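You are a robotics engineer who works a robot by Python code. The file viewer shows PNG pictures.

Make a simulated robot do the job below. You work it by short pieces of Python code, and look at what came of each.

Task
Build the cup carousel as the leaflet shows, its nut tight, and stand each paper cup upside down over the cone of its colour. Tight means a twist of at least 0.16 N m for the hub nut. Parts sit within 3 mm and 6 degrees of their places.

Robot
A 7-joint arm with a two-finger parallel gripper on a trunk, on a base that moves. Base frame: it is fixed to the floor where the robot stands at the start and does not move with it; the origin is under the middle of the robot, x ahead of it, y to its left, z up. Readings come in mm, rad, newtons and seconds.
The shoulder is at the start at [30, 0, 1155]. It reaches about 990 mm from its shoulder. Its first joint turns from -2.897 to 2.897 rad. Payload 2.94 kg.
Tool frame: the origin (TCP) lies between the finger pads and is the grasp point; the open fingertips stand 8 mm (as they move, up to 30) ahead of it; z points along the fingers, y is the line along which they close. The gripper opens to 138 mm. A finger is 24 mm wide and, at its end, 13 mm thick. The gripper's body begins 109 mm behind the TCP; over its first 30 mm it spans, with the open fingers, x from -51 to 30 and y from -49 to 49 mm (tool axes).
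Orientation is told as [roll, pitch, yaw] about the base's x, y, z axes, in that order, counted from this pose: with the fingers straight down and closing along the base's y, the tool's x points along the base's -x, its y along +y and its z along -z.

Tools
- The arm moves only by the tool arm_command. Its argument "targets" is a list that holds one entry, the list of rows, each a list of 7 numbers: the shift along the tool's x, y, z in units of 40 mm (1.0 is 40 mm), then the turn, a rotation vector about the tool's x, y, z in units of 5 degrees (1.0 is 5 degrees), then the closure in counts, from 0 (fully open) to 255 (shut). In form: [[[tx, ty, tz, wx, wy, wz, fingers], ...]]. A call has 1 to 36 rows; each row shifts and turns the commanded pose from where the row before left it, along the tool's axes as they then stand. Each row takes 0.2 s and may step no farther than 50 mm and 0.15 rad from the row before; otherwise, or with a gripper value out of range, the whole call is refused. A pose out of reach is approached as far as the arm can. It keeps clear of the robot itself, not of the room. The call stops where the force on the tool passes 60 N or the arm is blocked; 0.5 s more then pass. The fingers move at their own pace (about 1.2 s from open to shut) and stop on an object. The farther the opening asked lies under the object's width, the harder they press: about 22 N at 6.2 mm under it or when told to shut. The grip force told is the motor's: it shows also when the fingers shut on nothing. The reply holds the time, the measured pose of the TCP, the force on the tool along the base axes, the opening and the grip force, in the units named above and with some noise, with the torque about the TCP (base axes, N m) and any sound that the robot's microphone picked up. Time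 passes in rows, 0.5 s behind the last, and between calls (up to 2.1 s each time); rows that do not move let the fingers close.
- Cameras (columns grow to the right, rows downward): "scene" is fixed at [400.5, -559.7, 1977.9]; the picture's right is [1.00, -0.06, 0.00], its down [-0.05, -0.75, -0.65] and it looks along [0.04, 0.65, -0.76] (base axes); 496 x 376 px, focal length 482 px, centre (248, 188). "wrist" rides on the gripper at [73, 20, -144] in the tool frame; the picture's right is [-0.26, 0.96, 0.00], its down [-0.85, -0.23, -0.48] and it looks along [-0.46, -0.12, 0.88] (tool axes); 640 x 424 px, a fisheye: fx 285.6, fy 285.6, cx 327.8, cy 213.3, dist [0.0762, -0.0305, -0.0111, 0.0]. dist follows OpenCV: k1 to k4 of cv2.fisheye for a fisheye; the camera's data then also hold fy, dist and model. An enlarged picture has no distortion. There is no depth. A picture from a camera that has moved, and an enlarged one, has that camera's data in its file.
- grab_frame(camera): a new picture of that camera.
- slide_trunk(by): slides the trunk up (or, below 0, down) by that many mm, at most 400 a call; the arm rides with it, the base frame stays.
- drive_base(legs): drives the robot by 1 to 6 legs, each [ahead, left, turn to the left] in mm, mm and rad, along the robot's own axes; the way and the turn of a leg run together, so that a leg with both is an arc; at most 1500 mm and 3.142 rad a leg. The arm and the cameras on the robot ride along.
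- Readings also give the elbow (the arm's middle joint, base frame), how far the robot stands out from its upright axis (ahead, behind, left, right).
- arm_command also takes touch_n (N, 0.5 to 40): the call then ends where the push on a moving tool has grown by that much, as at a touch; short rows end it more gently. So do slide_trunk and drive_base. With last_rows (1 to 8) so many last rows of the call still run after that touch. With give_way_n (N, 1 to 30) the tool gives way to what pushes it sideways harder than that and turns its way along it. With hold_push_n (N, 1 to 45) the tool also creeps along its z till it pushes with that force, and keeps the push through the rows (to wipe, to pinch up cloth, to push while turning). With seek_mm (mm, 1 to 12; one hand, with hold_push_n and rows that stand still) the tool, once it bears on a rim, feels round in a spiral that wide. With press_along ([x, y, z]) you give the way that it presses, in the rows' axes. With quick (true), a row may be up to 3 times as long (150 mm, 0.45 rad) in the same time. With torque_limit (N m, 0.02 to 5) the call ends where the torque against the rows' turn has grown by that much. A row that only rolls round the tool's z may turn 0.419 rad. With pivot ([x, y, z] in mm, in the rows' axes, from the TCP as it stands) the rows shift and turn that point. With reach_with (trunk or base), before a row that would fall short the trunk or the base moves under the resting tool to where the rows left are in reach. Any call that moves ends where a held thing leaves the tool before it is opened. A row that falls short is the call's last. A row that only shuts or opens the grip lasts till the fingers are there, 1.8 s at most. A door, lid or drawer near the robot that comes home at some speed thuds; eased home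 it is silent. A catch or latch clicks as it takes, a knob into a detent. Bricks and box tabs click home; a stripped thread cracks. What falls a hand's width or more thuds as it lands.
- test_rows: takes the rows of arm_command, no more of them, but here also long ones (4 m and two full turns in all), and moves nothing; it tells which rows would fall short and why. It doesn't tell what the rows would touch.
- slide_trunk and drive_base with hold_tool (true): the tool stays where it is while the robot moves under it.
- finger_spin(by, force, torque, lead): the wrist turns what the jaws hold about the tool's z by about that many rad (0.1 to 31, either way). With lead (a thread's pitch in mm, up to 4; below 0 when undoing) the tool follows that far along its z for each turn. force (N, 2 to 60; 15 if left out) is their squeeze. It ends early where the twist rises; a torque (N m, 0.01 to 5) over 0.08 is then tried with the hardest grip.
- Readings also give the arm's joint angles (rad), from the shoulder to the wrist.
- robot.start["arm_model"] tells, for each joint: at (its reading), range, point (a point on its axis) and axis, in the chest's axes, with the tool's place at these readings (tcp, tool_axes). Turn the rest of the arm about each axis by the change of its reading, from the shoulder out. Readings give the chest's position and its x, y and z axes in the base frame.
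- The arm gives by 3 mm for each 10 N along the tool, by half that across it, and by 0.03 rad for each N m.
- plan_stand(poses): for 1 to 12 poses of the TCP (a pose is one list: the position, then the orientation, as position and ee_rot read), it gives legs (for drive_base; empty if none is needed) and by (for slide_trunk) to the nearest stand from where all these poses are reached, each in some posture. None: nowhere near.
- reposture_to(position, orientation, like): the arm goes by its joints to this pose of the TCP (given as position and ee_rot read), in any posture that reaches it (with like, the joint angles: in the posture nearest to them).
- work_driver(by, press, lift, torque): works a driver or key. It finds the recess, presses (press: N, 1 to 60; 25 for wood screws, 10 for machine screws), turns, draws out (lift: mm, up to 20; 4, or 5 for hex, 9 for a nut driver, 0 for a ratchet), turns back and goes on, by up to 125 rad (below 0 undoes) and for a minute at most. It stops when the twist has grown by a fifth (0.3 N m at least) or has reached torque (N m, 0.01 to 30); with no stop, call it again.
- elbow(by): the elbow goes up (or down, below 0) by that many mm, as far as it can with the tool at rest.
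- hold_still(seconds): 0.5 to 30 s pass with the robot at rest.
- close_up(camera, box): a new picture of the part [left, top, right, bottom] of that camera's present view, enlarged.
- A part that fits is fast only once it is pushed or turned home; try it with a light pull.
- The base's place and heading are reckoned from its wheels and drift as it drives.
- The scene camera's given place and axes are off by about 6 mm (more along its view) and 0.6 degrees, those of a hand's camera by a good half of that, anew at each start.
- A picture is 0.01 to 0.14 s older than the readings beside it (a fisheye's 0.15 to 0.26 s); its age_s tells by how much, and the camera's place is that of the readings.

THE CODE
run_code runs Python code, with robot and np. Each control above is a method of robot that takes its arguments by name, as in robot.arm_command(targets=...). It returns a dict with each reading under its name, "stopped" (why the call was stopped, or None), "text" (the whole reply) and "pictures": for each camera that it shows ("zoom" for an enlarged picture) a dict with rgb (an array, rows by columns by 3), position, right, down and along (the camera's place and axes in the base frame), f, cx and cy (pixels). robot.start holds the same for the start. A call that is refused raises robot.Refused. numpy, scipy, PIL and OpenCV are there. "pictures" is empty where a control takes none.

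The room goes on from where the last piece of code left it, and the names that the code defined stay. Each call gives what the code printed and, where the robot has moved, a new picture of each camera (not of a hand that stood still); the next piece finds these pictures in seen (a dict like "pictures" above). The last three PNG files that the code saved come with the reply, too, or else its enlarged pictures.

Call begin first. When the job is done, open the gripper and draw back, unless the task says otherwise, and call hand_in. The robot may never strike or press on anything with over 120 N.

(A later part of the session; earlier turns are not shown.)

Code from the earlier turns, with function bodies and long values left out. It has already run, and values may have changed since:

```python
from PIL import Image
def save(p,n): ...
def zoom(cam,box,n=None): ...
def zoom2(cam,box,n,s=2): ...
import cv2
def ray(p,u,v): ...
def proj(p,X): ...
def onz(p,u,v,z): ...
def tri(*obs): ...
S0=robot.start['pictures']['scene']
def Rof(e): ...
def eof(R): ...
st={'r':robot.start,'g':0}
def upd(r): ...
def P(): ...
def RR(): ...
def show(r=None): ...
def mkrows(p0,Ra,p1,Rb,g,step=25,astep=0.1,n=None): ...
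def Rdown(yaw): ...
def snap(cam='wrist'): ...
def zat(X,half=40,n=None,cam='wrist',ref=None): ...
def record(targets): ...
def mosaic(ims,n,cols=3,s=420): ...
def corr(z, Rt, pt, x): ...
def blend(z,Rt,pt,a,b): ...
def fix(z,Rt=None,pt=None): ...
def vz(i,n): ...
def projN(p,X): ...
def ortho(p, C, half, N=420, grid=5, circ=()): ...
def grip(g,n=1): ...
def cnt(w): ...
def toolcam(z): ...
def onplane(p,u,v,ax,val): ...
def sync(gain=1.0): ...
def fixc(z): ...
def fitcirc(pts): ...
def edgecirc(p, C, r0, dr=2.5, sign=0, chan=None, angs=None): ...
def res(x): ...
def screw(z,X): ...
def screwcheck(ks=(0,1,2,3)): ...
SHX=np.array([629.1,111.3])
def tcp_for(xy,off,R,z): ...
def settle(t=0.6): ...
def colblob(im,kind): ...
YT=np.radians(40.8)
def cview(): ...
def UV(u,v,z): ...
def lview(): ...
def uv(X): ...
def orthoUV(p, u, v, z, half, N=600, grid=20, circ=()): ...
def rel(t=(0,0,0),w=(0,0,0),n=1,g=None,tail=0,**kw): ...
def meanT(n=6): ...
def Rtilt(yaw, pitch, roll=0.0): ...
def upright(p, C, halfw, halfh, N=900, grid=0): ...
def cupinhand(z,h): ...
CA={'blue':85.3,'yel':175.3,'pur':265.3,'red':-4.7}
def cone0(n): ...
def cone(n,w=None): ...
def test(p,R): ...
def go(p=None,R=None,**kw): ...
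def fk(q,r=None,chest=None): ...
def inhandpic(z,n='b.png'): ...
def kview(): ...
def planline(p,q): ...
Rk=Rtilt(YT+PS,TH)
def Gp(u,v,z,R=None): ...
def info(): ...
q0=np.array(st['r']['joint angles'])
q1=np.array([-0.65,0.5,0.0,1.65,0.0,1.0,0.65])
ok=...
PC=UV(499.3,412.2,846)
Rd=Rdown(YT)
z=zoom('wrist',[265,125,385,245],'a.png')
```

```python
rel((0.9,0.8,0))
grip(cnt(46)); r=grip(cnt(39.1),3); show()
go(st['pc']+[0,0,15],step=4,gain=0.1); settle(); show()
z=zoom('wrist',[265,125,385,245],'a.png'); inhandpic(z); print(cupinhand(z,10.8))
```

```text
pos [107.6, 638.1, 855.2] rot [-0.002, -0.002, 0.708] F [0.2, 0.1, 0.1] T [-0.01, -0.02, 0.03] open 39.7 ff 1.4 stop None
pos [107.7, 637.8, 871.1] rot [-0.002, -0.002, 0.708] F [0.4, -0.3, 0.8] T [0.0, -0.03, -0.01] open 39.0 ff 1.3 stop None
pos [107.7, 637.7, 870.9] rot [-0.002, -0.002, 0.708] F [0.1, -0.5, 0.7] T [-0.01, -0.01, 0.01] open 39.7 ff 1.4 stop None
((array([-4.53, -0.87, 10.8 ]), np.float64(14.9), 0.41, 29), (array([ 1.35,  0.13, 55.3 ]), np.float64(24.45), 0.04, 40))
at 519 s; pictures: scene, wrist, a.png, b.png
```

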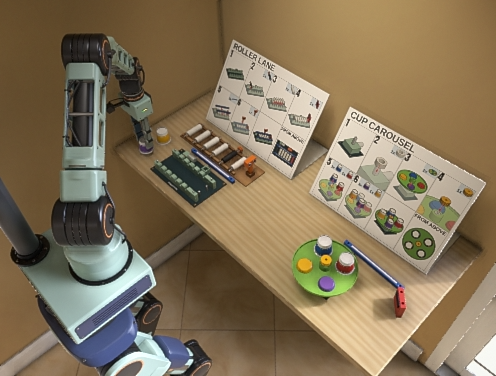

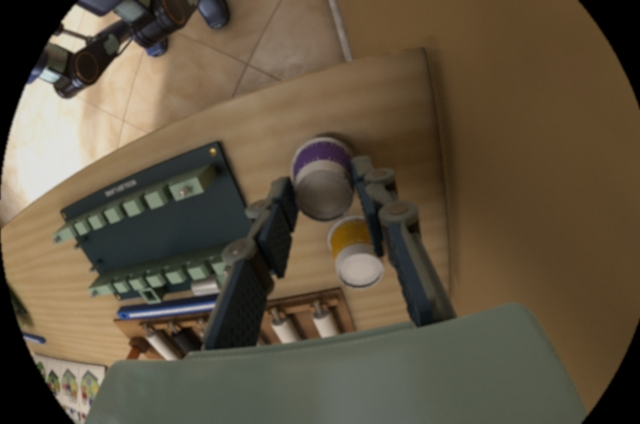

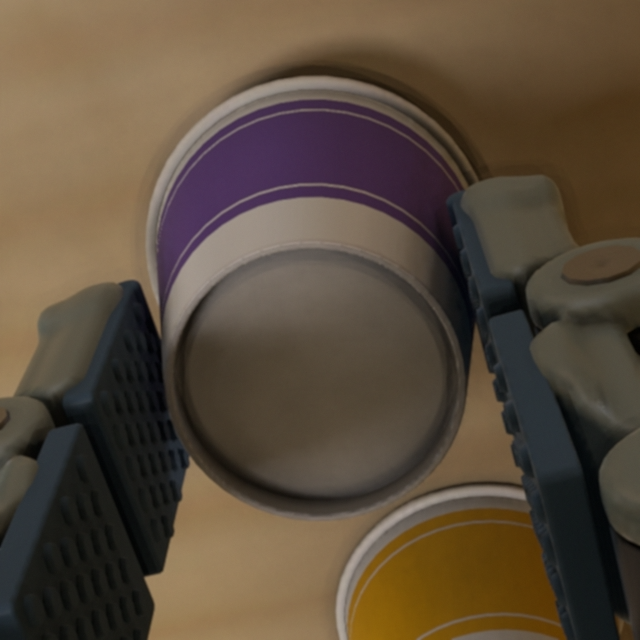

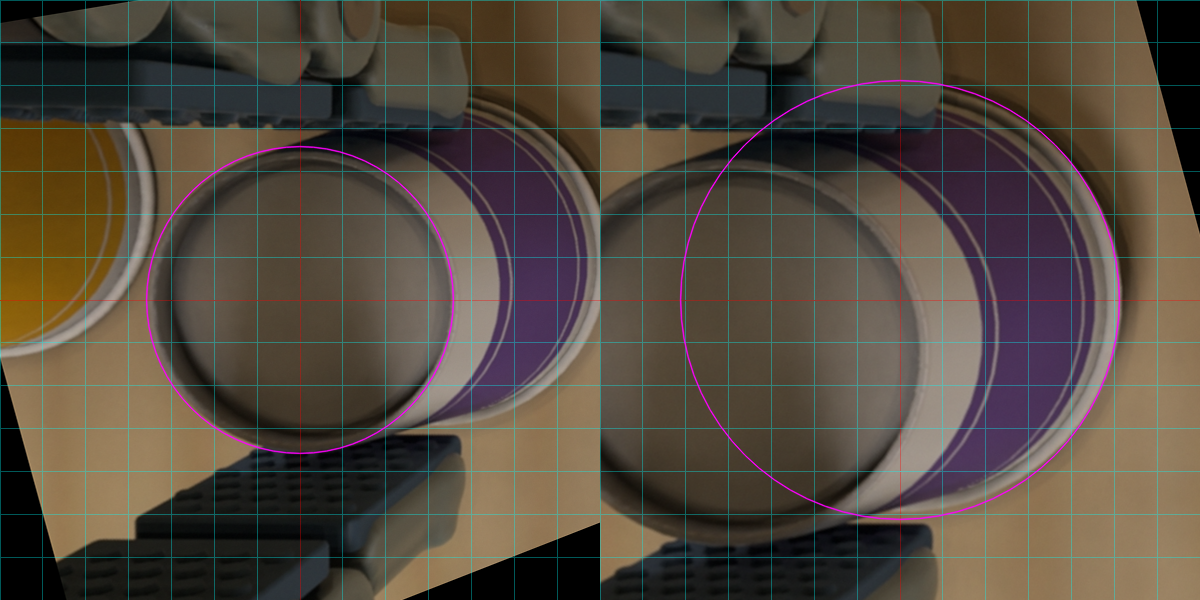

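```python
go(UV(500,395,985),Rd,step=10,gain=0.2)
go(UV(520,0,995),Rd,step=18)
YC=np.radians(78); Rc_=Rdown(YC); d=np.array([np.cos(YC),np.sin(YC),0])
go(cone0('pur')+d*62+[0,0,136],Rc_,step=16)
go(cone0('pur')+d*62+[0,0,121],Rc_,step=8); settle(); print(st['r']['joint angles'])
for n in ('pur','yel'): 
    c,z=cone(n); print(n,cone0(n).round(1),c)
    if n=='pur': cb=c[0]; Image.fromarray(ortho(z,cb,30,N=600,circ=(c[1],))).save('a.png')
z=zoom('wrist',[265,125,385,245]); inhandpic(z)
```

```text
pos [120.8, 624.9, 984.1] rot [-0.002, -0.002, 0.708] F [-0.4, -0.2, 0.1] T [0.01, -0.01, 0.04] open 39.7 ff 1.2 stop None
pos [393.5, 339.7, 994.2] rot [-0.003, 0.005, 0.708] F [0.6, -0.2, -0.1] T [0.07, -0.02, 0.02] open 39.4 ff 1.3 stop None
pos [639.5, 118.0, 989.9] rot [0.007, 0.004, 1.363] F [0.0, -0.7, -0.4] T [-0.01, 0.01, 0.01] open 39.5 ff 2.3 stop None
pos [639.5, 118.7, 975.6] rot [0.005, 0.005, 1.361] F [0.0, -0.4, 0.7] T [-0.03, 0.01, 0.0] open 40.1 ff 2.0 stop None
[0.579, 0.688, -0.068, 1.468, 0.047, 0.99, -1.319]
pur [625.5  57.6 854. ] (array([624.09,  57.39, 854.  ]), np.float64(22.16), 0.05, 82)
yel [577.5 114.2 854. ] (array([575.27, 115.33, 854.  ]), np.float64(22.38), 0.2, 90)
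at 533 s; pictures: scene, wrist, a.png, b.png
```

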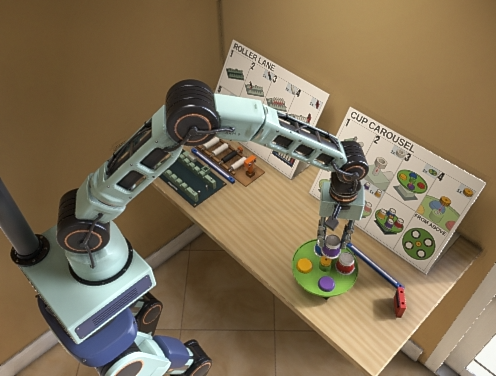

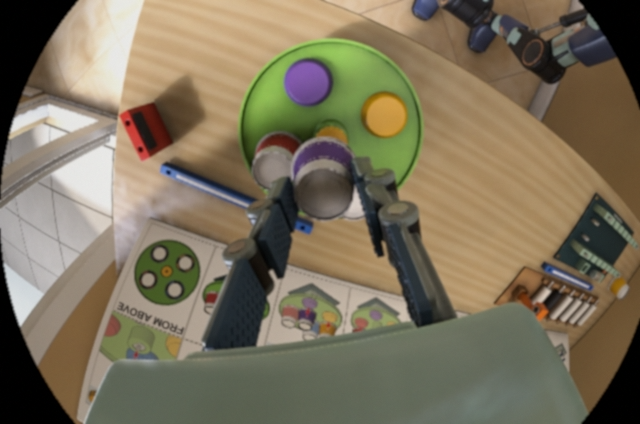

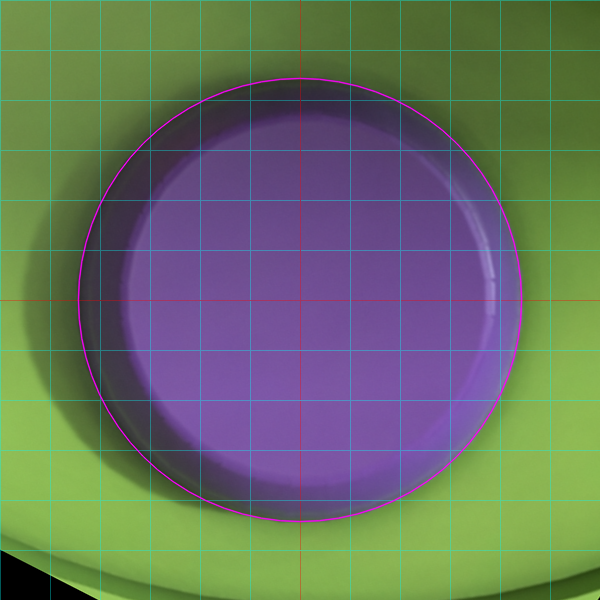

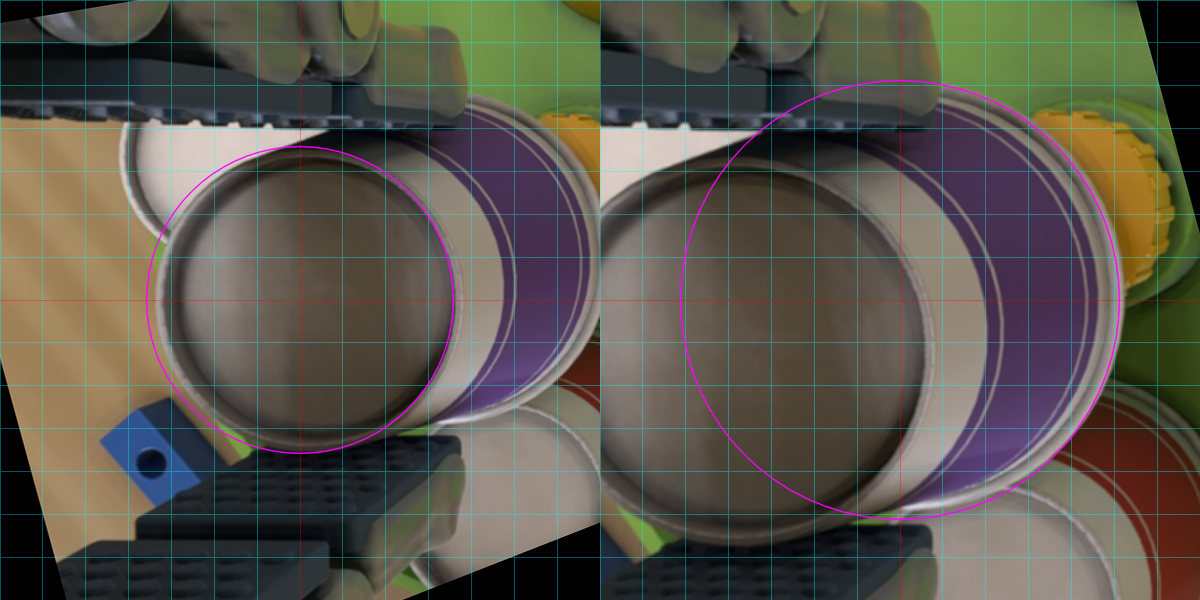

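```python
pt=tcp_for(cb[:2]+[0.2,0],(0.4,0.1),Rc_,972); go(pt,Rc_,step=12,gain=0)
pt[2]=926; go(pt,Rc_,step=6,gain=0)
pt[2]=902
r=go(pt,Rc_,step=0.7,touch_n=1.5,gain=0); settle(); show()
z=zoom('wrist',[265,125,385,245],'a.png')
zoom2('scene',[290,230,365,305],'c.png',1)
```

```text
pos [625.6, 56.2, 971.5] rot [0.002, 0.003, 1.361] F [1.1, -0.6, 0.2] T [0.0, 0.03, 0.01] open 39.7 ff 2.0 stop None
pos [624.9, 57.4, 926.2] rot [0.002, 0.005, 1.361] F [0.5, 0.0, -0.3] T [0.02, -0.01, 0.03] open 39.7 ff 2.4 stop None
pos [624.3, 57.5, 908.6] rot [0.002, 0.006, 1.361] F [0.3, 0.3, -0.5] T [0.02, 0.02, -0.03] open 39.7 ff 1.3 stop stopped in row 27: the force on the tool changed by as much as was asked; the commanded pose now lies on the row's line, as far along as the tool got
pos [624.4, 57.5, 908.7] rot [0.002, 0.006, 1.361] F [-1.1, 1.3, 0.2] T [-0.01, 0.0, -0.01] open 39.7 ff 1.6 stop None
at 543 s; pictures: scene, wrist, a.png, c.png
```

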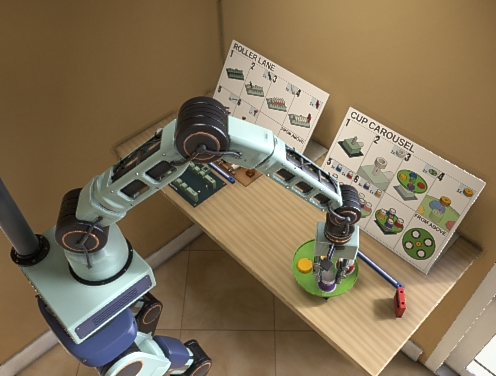

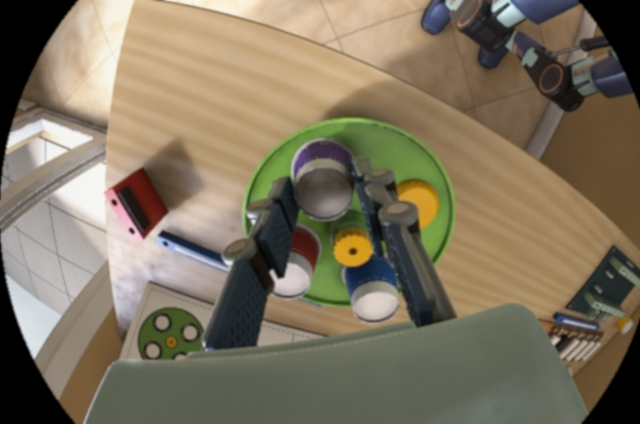

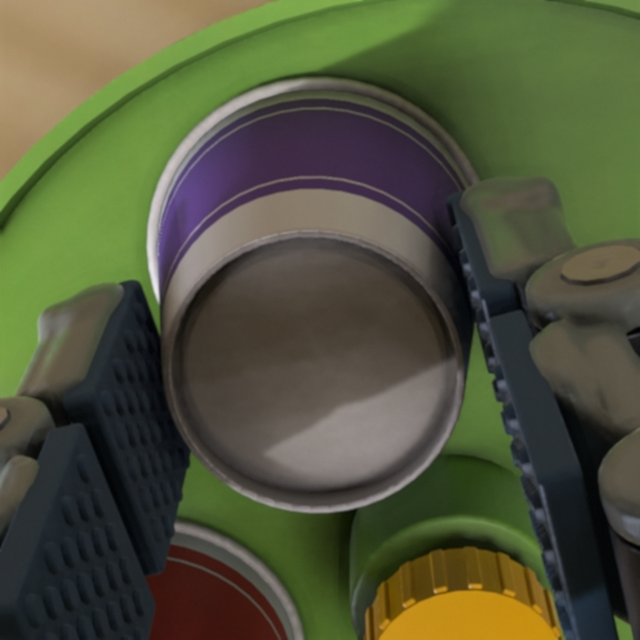

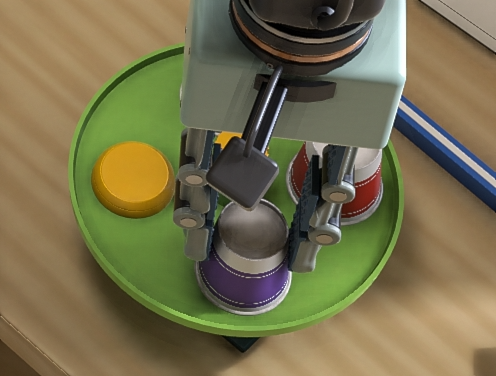

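```python
grip(cnt(53))
go(st['pc']+[0,0,80],step=8,gain=0.4); settle()
zoom2('scene',[285,220,375,305],'c.png',1)
go(UV(520,0,1000),Rd,g=cnt(60))
YCp=UV(576,420.5,846)
go(UV(576,400,950),Rd,step=20)
go([YCp[0],YCp[1],900],Rd,step=10,gain=0.2)
r=go([YCp[0],YCp[1],856],Rd,step=3,touch_n=2,gain=0.1); settle()
z=zoom('wrist',[265,125,385,245],'a.png'); print(cupinhand(z,10.8)); inhandpic(z)
```

```text
pos [624.4, 58.8, 988.8] rot [0.002, 0.006, 1.361] F [0.0, 0.2, 0.2] T [0.0, -0.02, 0.01] open 53.3 ff 0.1 stop None
pos [395.4, 339.3, 1000.1] rot [-0.004, -0.001, 0.71] F [0.1, 0.1, 0.3] T [0.02, 0.03, -0.02] open 60.5 ff 0.0 stop None
pos [174.3, 679.7, 950.5] rot [0.0, -0.005, 0.712] F [-0.1, -0.3, 0.0] T [0.04, 0.0, 0.0] open 60.5 ff 0.0 stop None
pos [159.7, 693.9, 901.2] rot [0.002, -0.005, 0.712] F [0.8, -0.4, 0.4] T [0.0, -0.03, -0.02] open 60.5 ff 0.1 stop None
pos [160.7, 694.7, 856.7] rot [0.002, -0.005, 0.712] F [-0.6, 0.0, -0.9] T [0.03, -0.02, -0.01] open 60.5 ff 0.1 stop None
((array([ 3.03,  0.37, 10.8 ]), np.float64(22.01), 0.5, 36), (array([ 1.13, -1.44, 55.3 ]), np.float64(25.23), 0.02, 39))
at 560 s; pictures: scene, wrist, c.png, a.png, b.png
```

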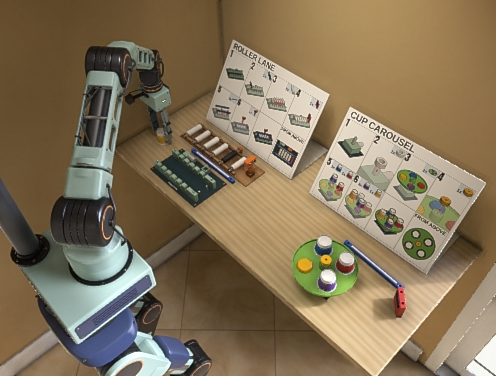

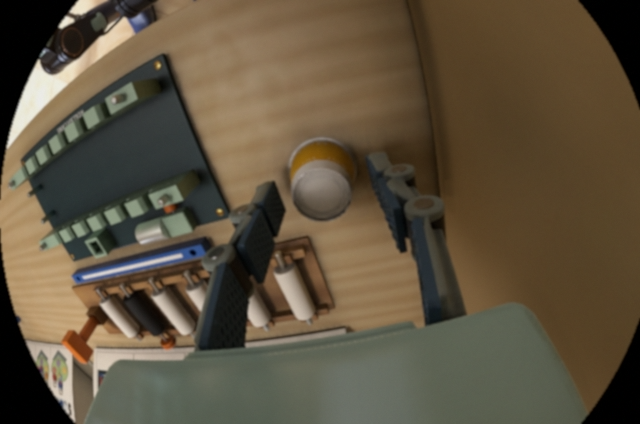

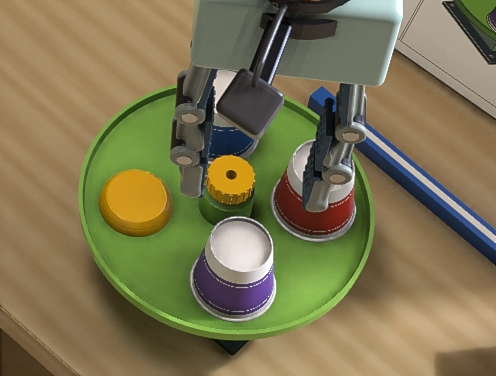

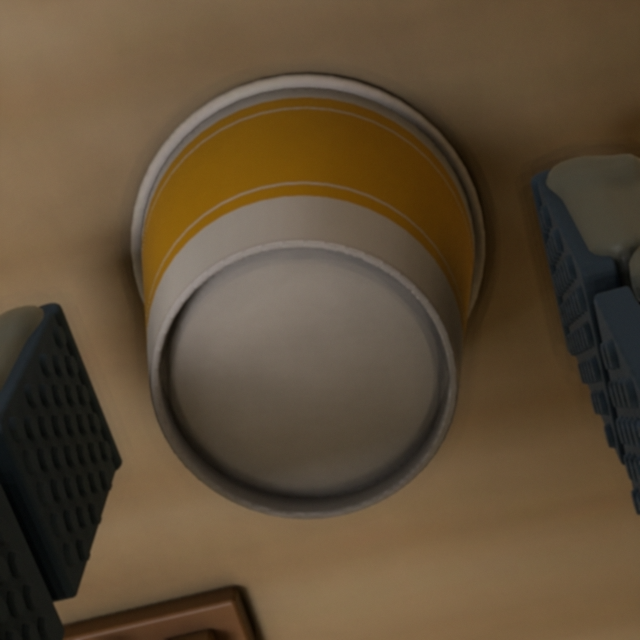

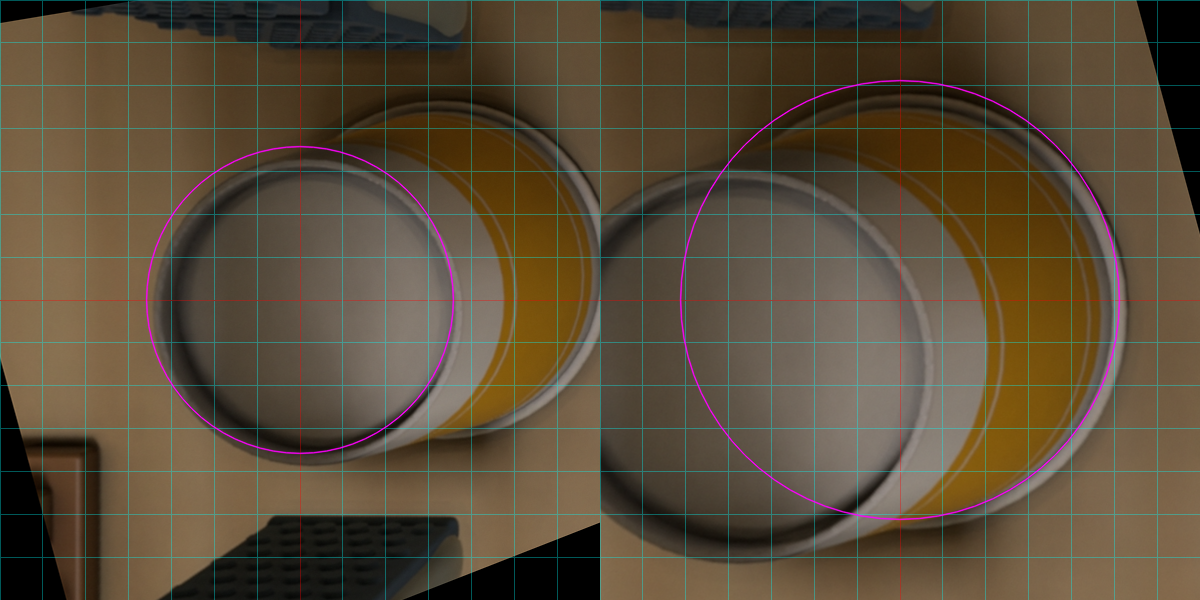

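```python
rel((0.7,-1.5,0))
grip(cnt(46)); r=grip(cnt(38.8),3); show()
go(st['pc']+[0,0,15],step=4,gain=0.1); settle(); show()
z=zoom('wrist',[265,125,385,245],'a.png'); inhandpic(z); print(cupinhand(z,10.8))
```

```text
pos [160.0, 693.0, 856.4] rot [0.002, -0.005, 0.712] F [0.5, -0.8, 0.1] T [-0.02, -0.01, 0.0] open 39.2 ff 1.4 stop None
pos [162.9, 693.4, 872.9] rot [0.002, -0.009, 0.712] F [-0.7, 0.7, 0.2] T [0.04, -0.01, 0.0] open 39.2 ff 1.4 stop None
pos [162.9, 693.3, 872.5] rot [0.002, -0.006, 0.711] F [-0.6, 0.3, -0.6] T [0.02, -0.01, -0.03] open 39.2 ff 1.2 stop None
((array([-2.88, -0.58, 10.8 ]), np.float64(16.81), 0.61, 37), (array([ 1.49, -0.18, 55.3 ]), np.float64(24.21), 0.04, 40))
at 564 s; pictures: scene, wrist, a.png, b.png
```

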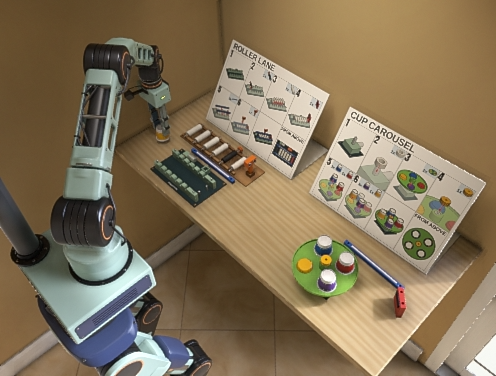

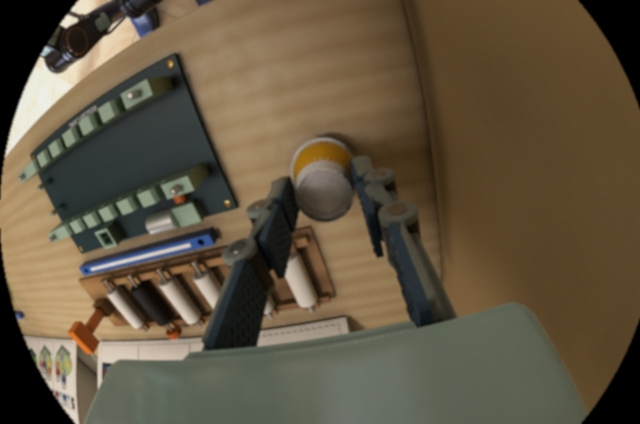

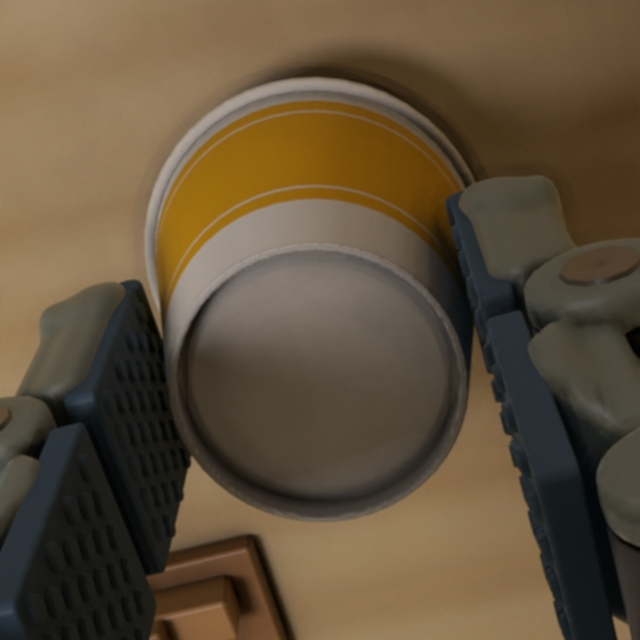

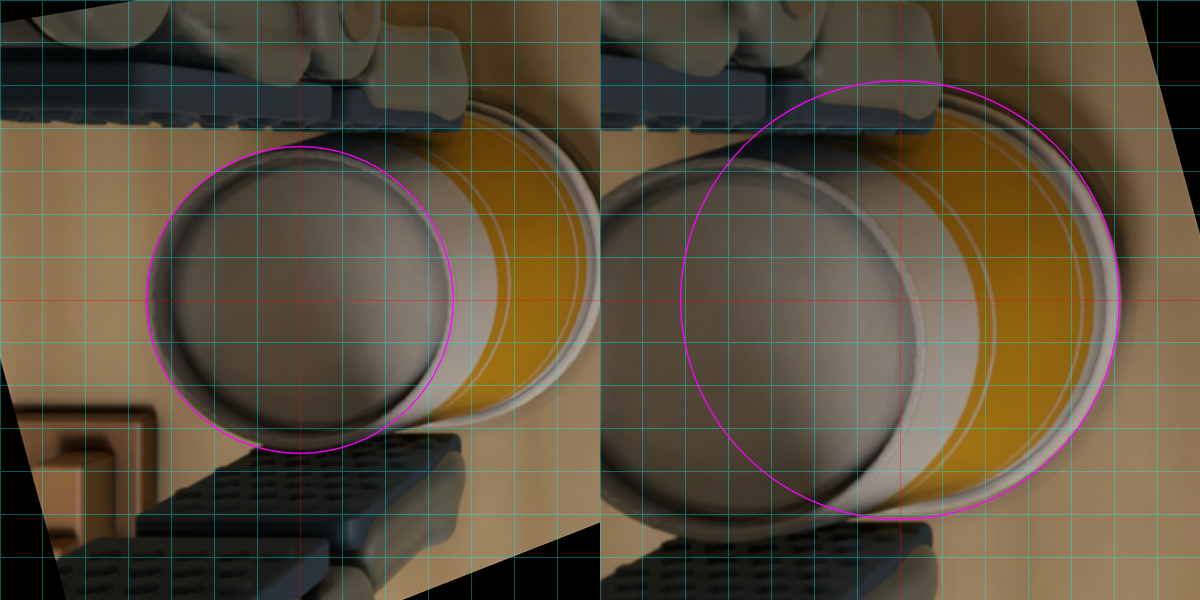

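```python
go(UV(570,400,985),Rd,step=10,gain=0.2)
go(UV(530,0,995),Rd,step=18)
YC=np.radians(-5); Rc_=Rdown(YC); d=np.array([np.cos(YC),np.sin(YC),0])
go(cone0('yel')+d*62+[0,0,136],Rc_,step=16)
go(cone0('yel')+d*62+[0,0,121],Rc_,step=8); settle(); print(st['r']['joint angles'])
c,z=cone('yel'); print(c); cb=c[0]; Image.fromarray(ortho(z,cb,30,N=600,circ=(c[1],))).save('a.png')
z=zoom('wrist',[265,125,385,245]); inhandpic(z)
```

```text
pos [169.5, 675.4, 985.2] rot [-0.002, -0.001, 0.709] F [-0.2, -0.5, -0.6] T [-0.01, 0.02, 0.0] open 39.2 ff 2.0 stop None
pos [403.0, 347.5, 995.5] rot [0.0, -0.001, 0.709] F [-0.3, 0.3, -0.5] T [-0.02, 0.01, 0.01] open 39.2 ff 1.4 stop None
pos [639.2, 108.5, 990.6] rot [0.005, -0.003, -0.088] F [-0.3, -0.2, -0.1] T [-0.01, 0.02, 0.01] open 39.2 ff 1.9 stop None
pos [637.2, 108.0, 975.2] rot [0.003, -0.004, -0.09] F [0.8, -0.2, 0.2] T [0.0, -0.01, -0.01] open 39.2 ff 1.8 stop None
[0.449, 0.695, -0.291, 1.487, 0.227, 0.988, -0.014]
(array([574.65, 115.76, 854.  ]), np.float64(22.17), 0.05, 90)
at 578 s; pictures: scene, wrist, a.png, b.png
```

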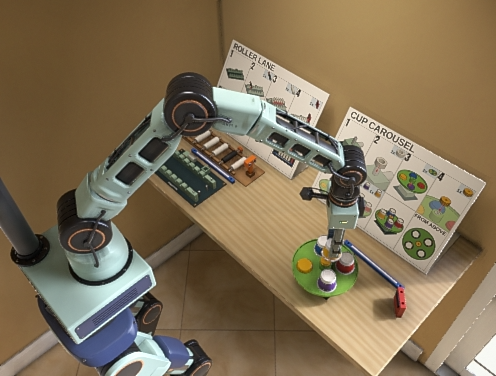

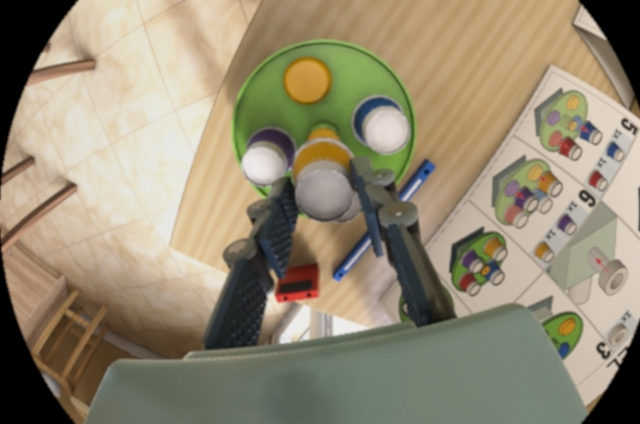

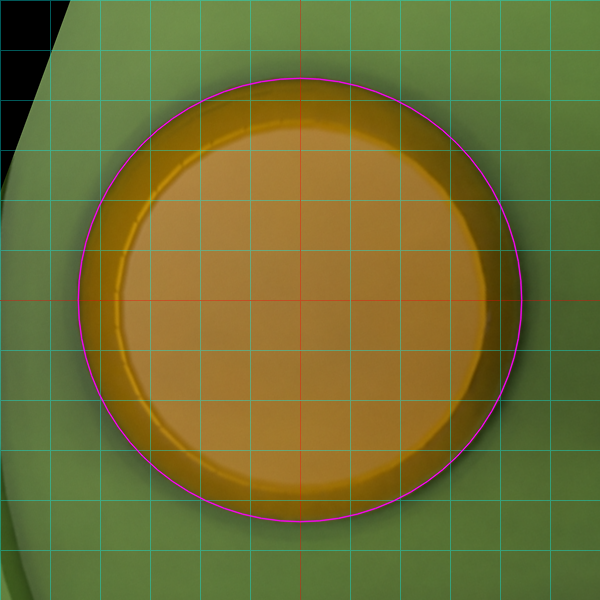

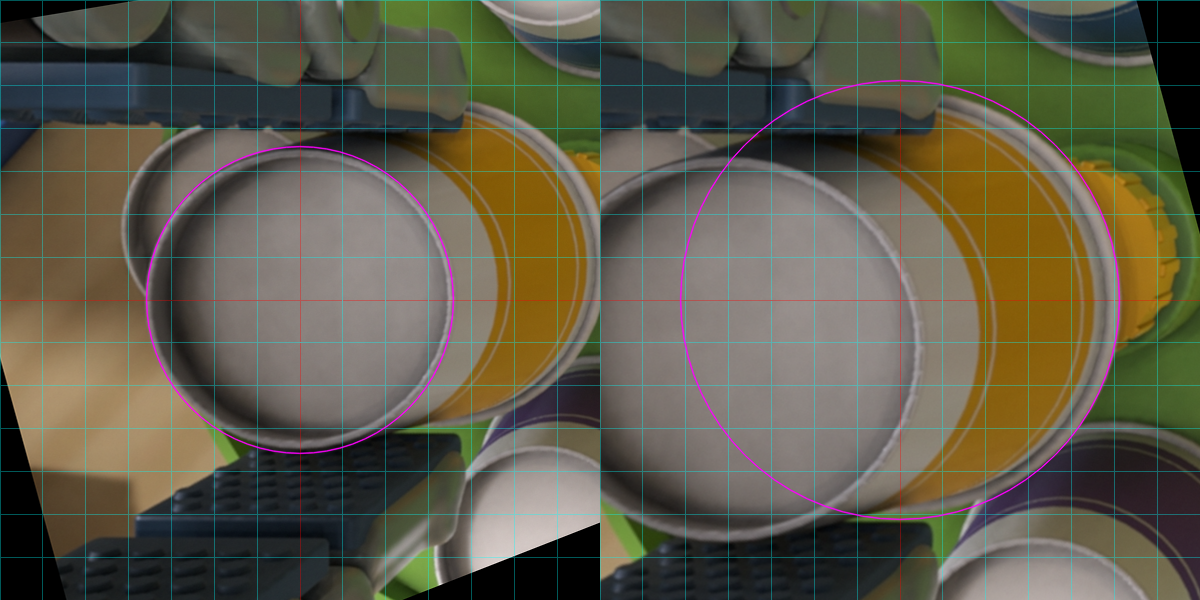

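```python
pt=tcp_for(cb[:2]+[0.3,-0.2],(0.0,0.0),Rc_,972); go(pt,Rc_,step=12,gain=0)
pt[2]=925; go(pt,Rc_,step=6,gain=0)
pt[2]=901
r=go(pt,Rc_,step=0.7,touch_n=1.5,gain=0); settle(); show()
z=zoom('wrist',[265,125,385,245],'a.png')
zoom2('scene',[280,220,360,300],'c.png',1)
```

```text
pos [575.1, 116.1, 973.1] rot [0.002, -0.001, -0.088] F [0.3, 0.3, -0.8] T [0.01, 0.0, 0.01] open 39.2 ff 1.6 stop None
pos [575.7, 114.4, 924.8] rot [0.002, 0.001, -0.088] F [-0.2, 0.7, -0.3] T [-0.02, 0.02, 0.0] open 39.2 ff 1.3 stop None
pos [574.6, 116.2, 907.8] rot [0.002, 0.001, -0.088] F [-0.6, -0.5, 0.0] T [0.0, 0.01, 0.01] open 39.2 ff 1.9 stop stopped in row 29: the force on the tool changed by as much as was asked; the commanded pose now lies on the row's line, as far along as the tool got
pos [574.7, 116.2, 907.9] rot [0.002, 0.001, -0.088] F [-0.5, -0.9, 0.3] T [0.01, -0.01, 0.0] open 39.2 ff 2.1 stop None
at 588 s; pictures: scene, wrist, a.png, c.png
```

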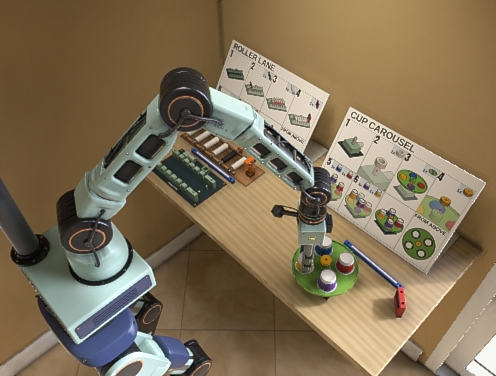

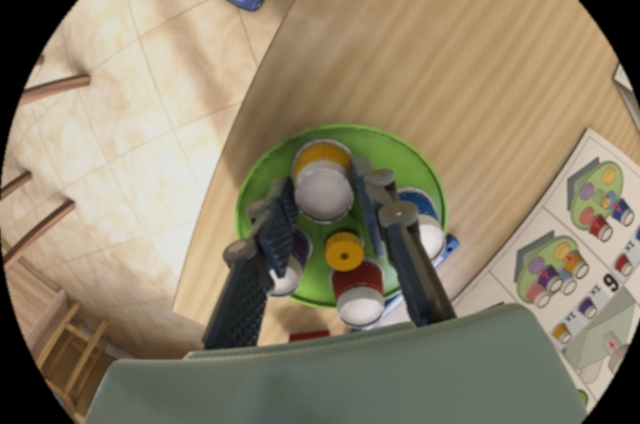

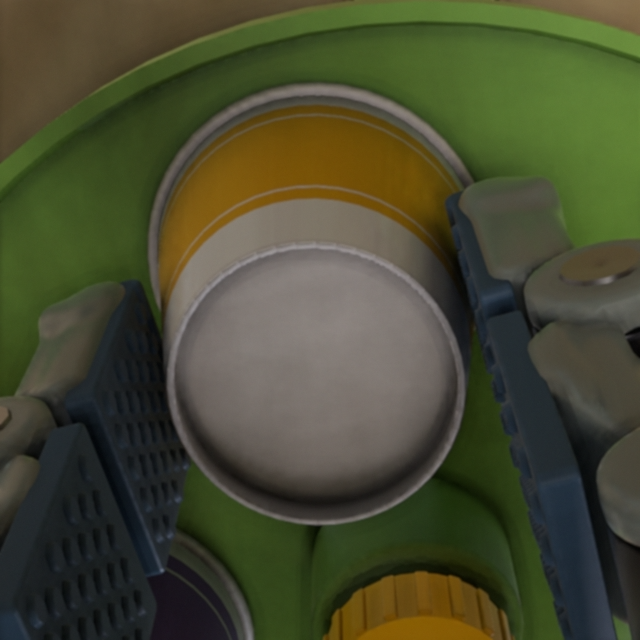

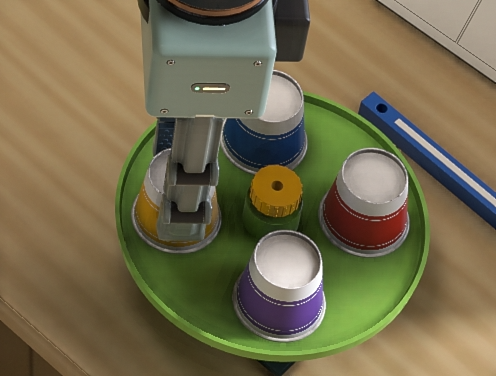

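```python
grip(cnt(53))
go(st['pc']+[0,0,75],step=8,gain=0.4)
go(g=0,quiet=True)
fv=[]
for p,y in [([690,100,985],-0.1),([645,170,985],1.3),([600,100,985],0.5)]:
    go(p,Rdown(y),step=15); settle(); w=fixc(snap()); fv.append(fixc(zat(np.r_[SHX,870],115,ref=w)))
def ov(z,zz,rad):
    im=ortho(z,np.r_[629.2,111.0,zz],95,N=760,grid=0); s=4
    for a in CA.values():
        c=53.7*np.array([np.cos(np.radians(a)),np.sin(np.radians(a))])
        cv2.circle(im,(int((379.5+c[0]*s)*16),int((379.5-c[1]*s)*16)),int(rad*s*16),(255,0,255),1,cv2.LINE_AA,4)
    return im
Image.fromarray(np.hstack([ov(fv[0],852,25.6),ov(fv[0],896.5,17.9)])).save('a.png')
Image.fromarray(np.hstack([ov(fv[1],852,25.6),ov(fv[1],896.5,17.9)])).save('b.png')
Image.fromarray(np.hstack([ov(fv[2],852,25.6),ov(fv[2],896.5,17.9)])).save('c.png')
```

```text
pos [575.2, 117.1, 981.7] rot [-0.003, 0.003, -0.087] F [0.1, 1.0, -0.5] T [0.01, -0.01, -0.03] open 53.1 ff 0.0 stop None
pos [690.6, 99.8, 984.5] rot [0.004, -0.001, -0.096] F [-0.1, 0.0, -0.4] T [0.03, -0.01, -0.04] open 137.5 ff 0.0 stop None
pos [644.7, 169.4, 986.6] rot [-0.002, -0.006, 1.303] F [-0.9, 0.3, 0.8] T [0.02, 0.05, 0.0] open 137.5 ff 0.0 stop None
pos [599.7, 99.5, 985.5] rot [-0.003, -0.007, 0.498] F [-0.4, -0.7, -0.8] T [0.03, 0.01, 0.02] open 137.5 ff 0.2 stop None
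at 602 s; pictures: scene, wrist, a.png, b.png, c.png
```

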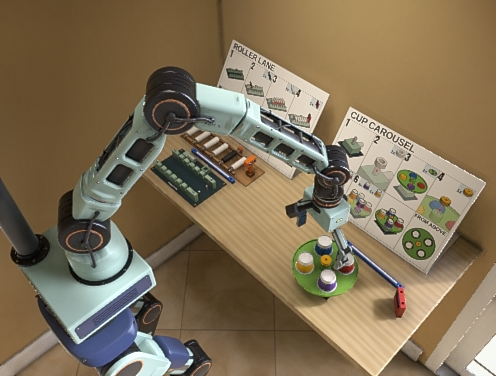

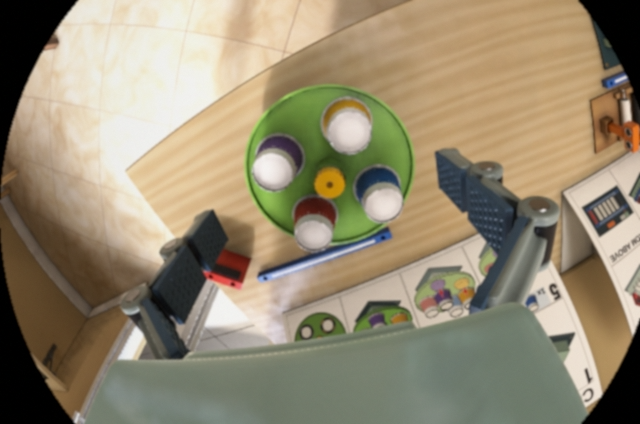

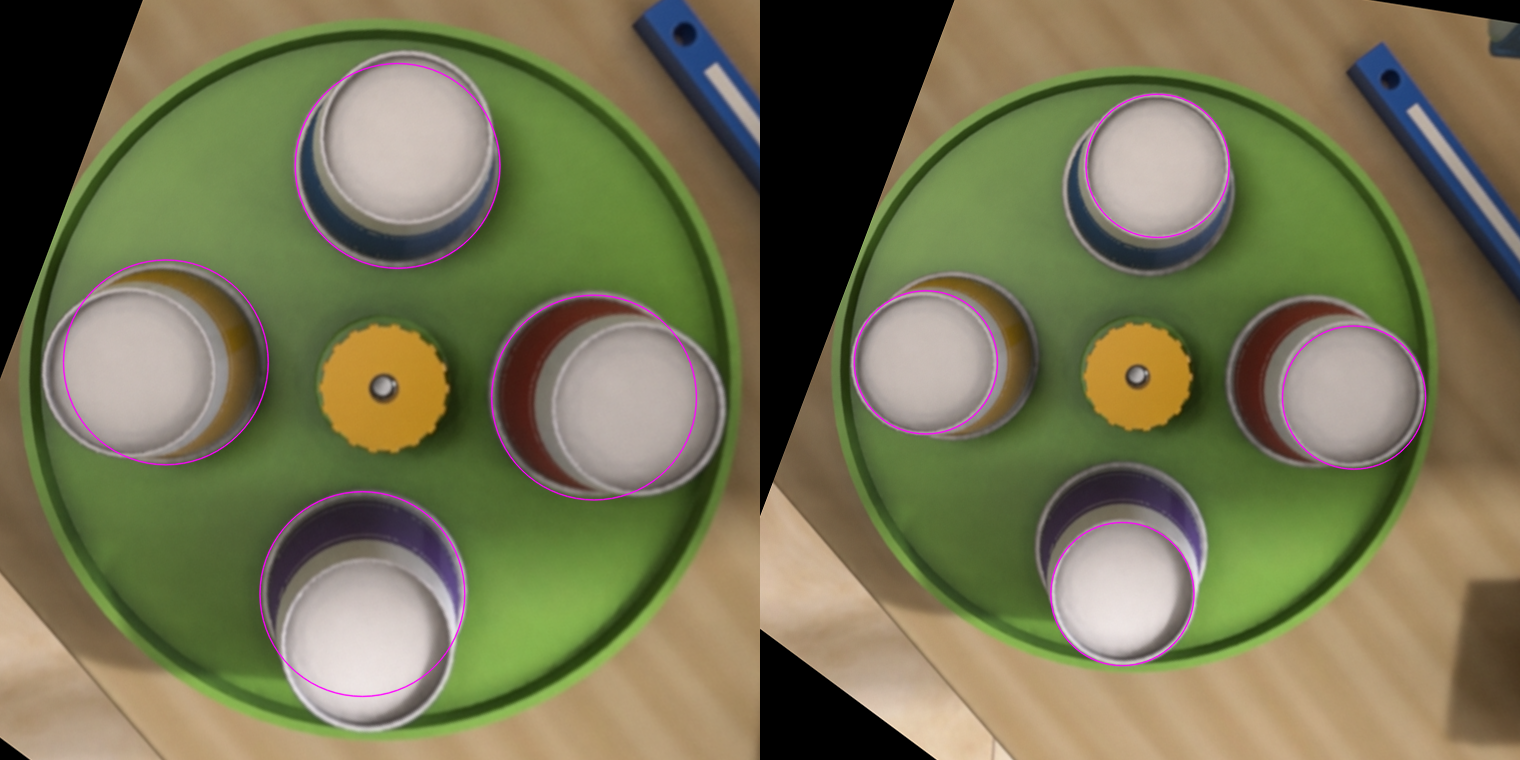

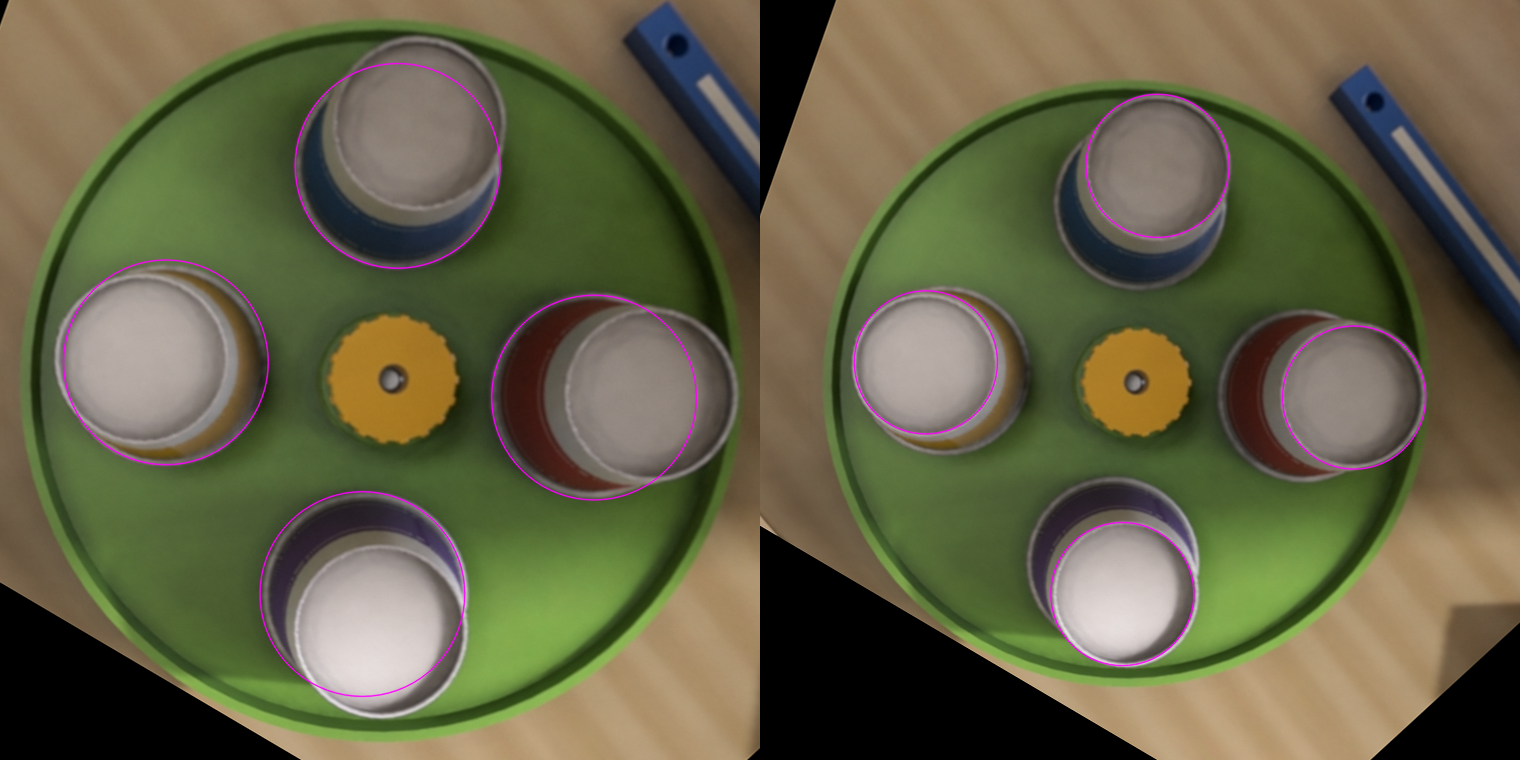

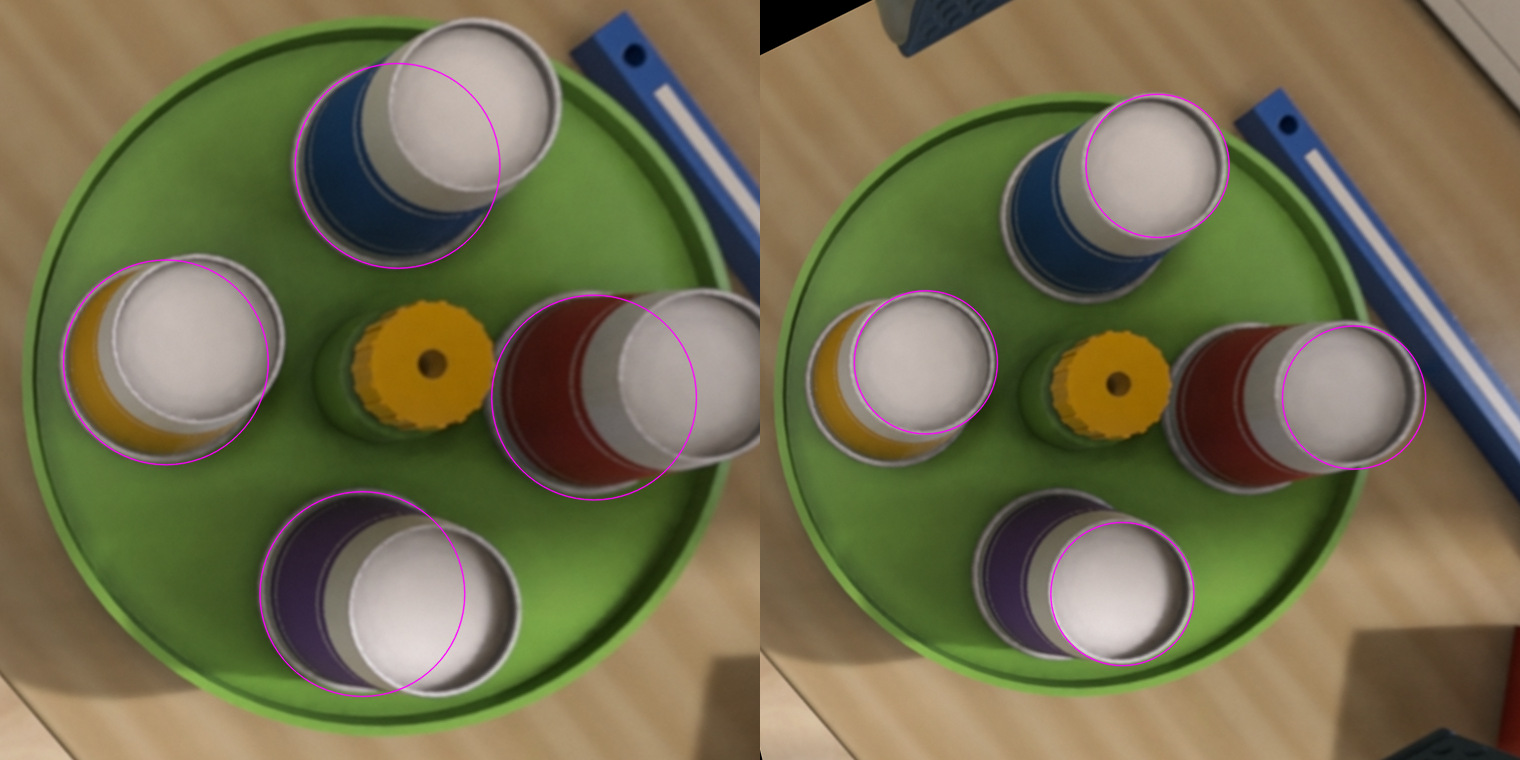

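```python
go(UV(500,-280,1080),Rdown(0.4))
go(UV(330,-330,1150),Rdown(0.0)); settle()
S1=snap('scene')
a=np.asarray(S0['rgb']).astype(np.uint8);b=np.asarray(S1['rgb']).astype(np.uint8)
Image.fromarray(cv2.resize(np.hstack([a[20:350,110:490],b[20:350,110:490]]),None,fx=2,fy=2,interpolation=cv2.INTER_CUBIC)).save('a.png')
zoom2('scene',[280,222,375,305],'b.png')
zoom2('scene',[120,85,290,230],'c.png')
print(st['r']['text'])
```

```text
pos [560.7, 114.6, 1079.2] rot [0.001, -0.001, 0.398] F [-0.1, 0.4, -0.3] T [0.0, -0.04, -0.02] open 137.5 ff 0.1 stop None
pos [465.4, -32.9, 1151.3] rot [0.0, -0.002, -0.002] F [0.4, 0.6, -0.6] T [-0.02, -0.06, 0.01] open 137.5 ff 0.1 stop None
t: 605.9
position: [465.4, -32.8, 1151.4]
ee_rot: [-0.002, -0.001, -0.002]
wrist_force: [0.6, -0.4, -1.2]
mean force: [-0.05, -0.35, -0.27]
ft_torque: [0.0, -0.02, 0.02]
opening: 137.5
finger_force: 0.0
joint angles: [0.623, 0.086, -0.375, 1.84, 0.033, 1.218, -0.311]
elbow: [138.4, 67.4, 1511.3]
trunk travel left (down, up): [-376.0, 78.0]
robot x, y, heading: [51.9, 57.9, 0.701]
stands out: [321.0, 283.0, 301.0, 410.0]
chest position: [53.0, 58.5, 1154.9]
chest axes: [[0.766, 0.6429, 0.0], [-0.6429, 0.766, 0.0], [0.0, 0.0, 1.0]]
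at 606 s; pictures: scene, wrist, a.png, b.png, c.png
```

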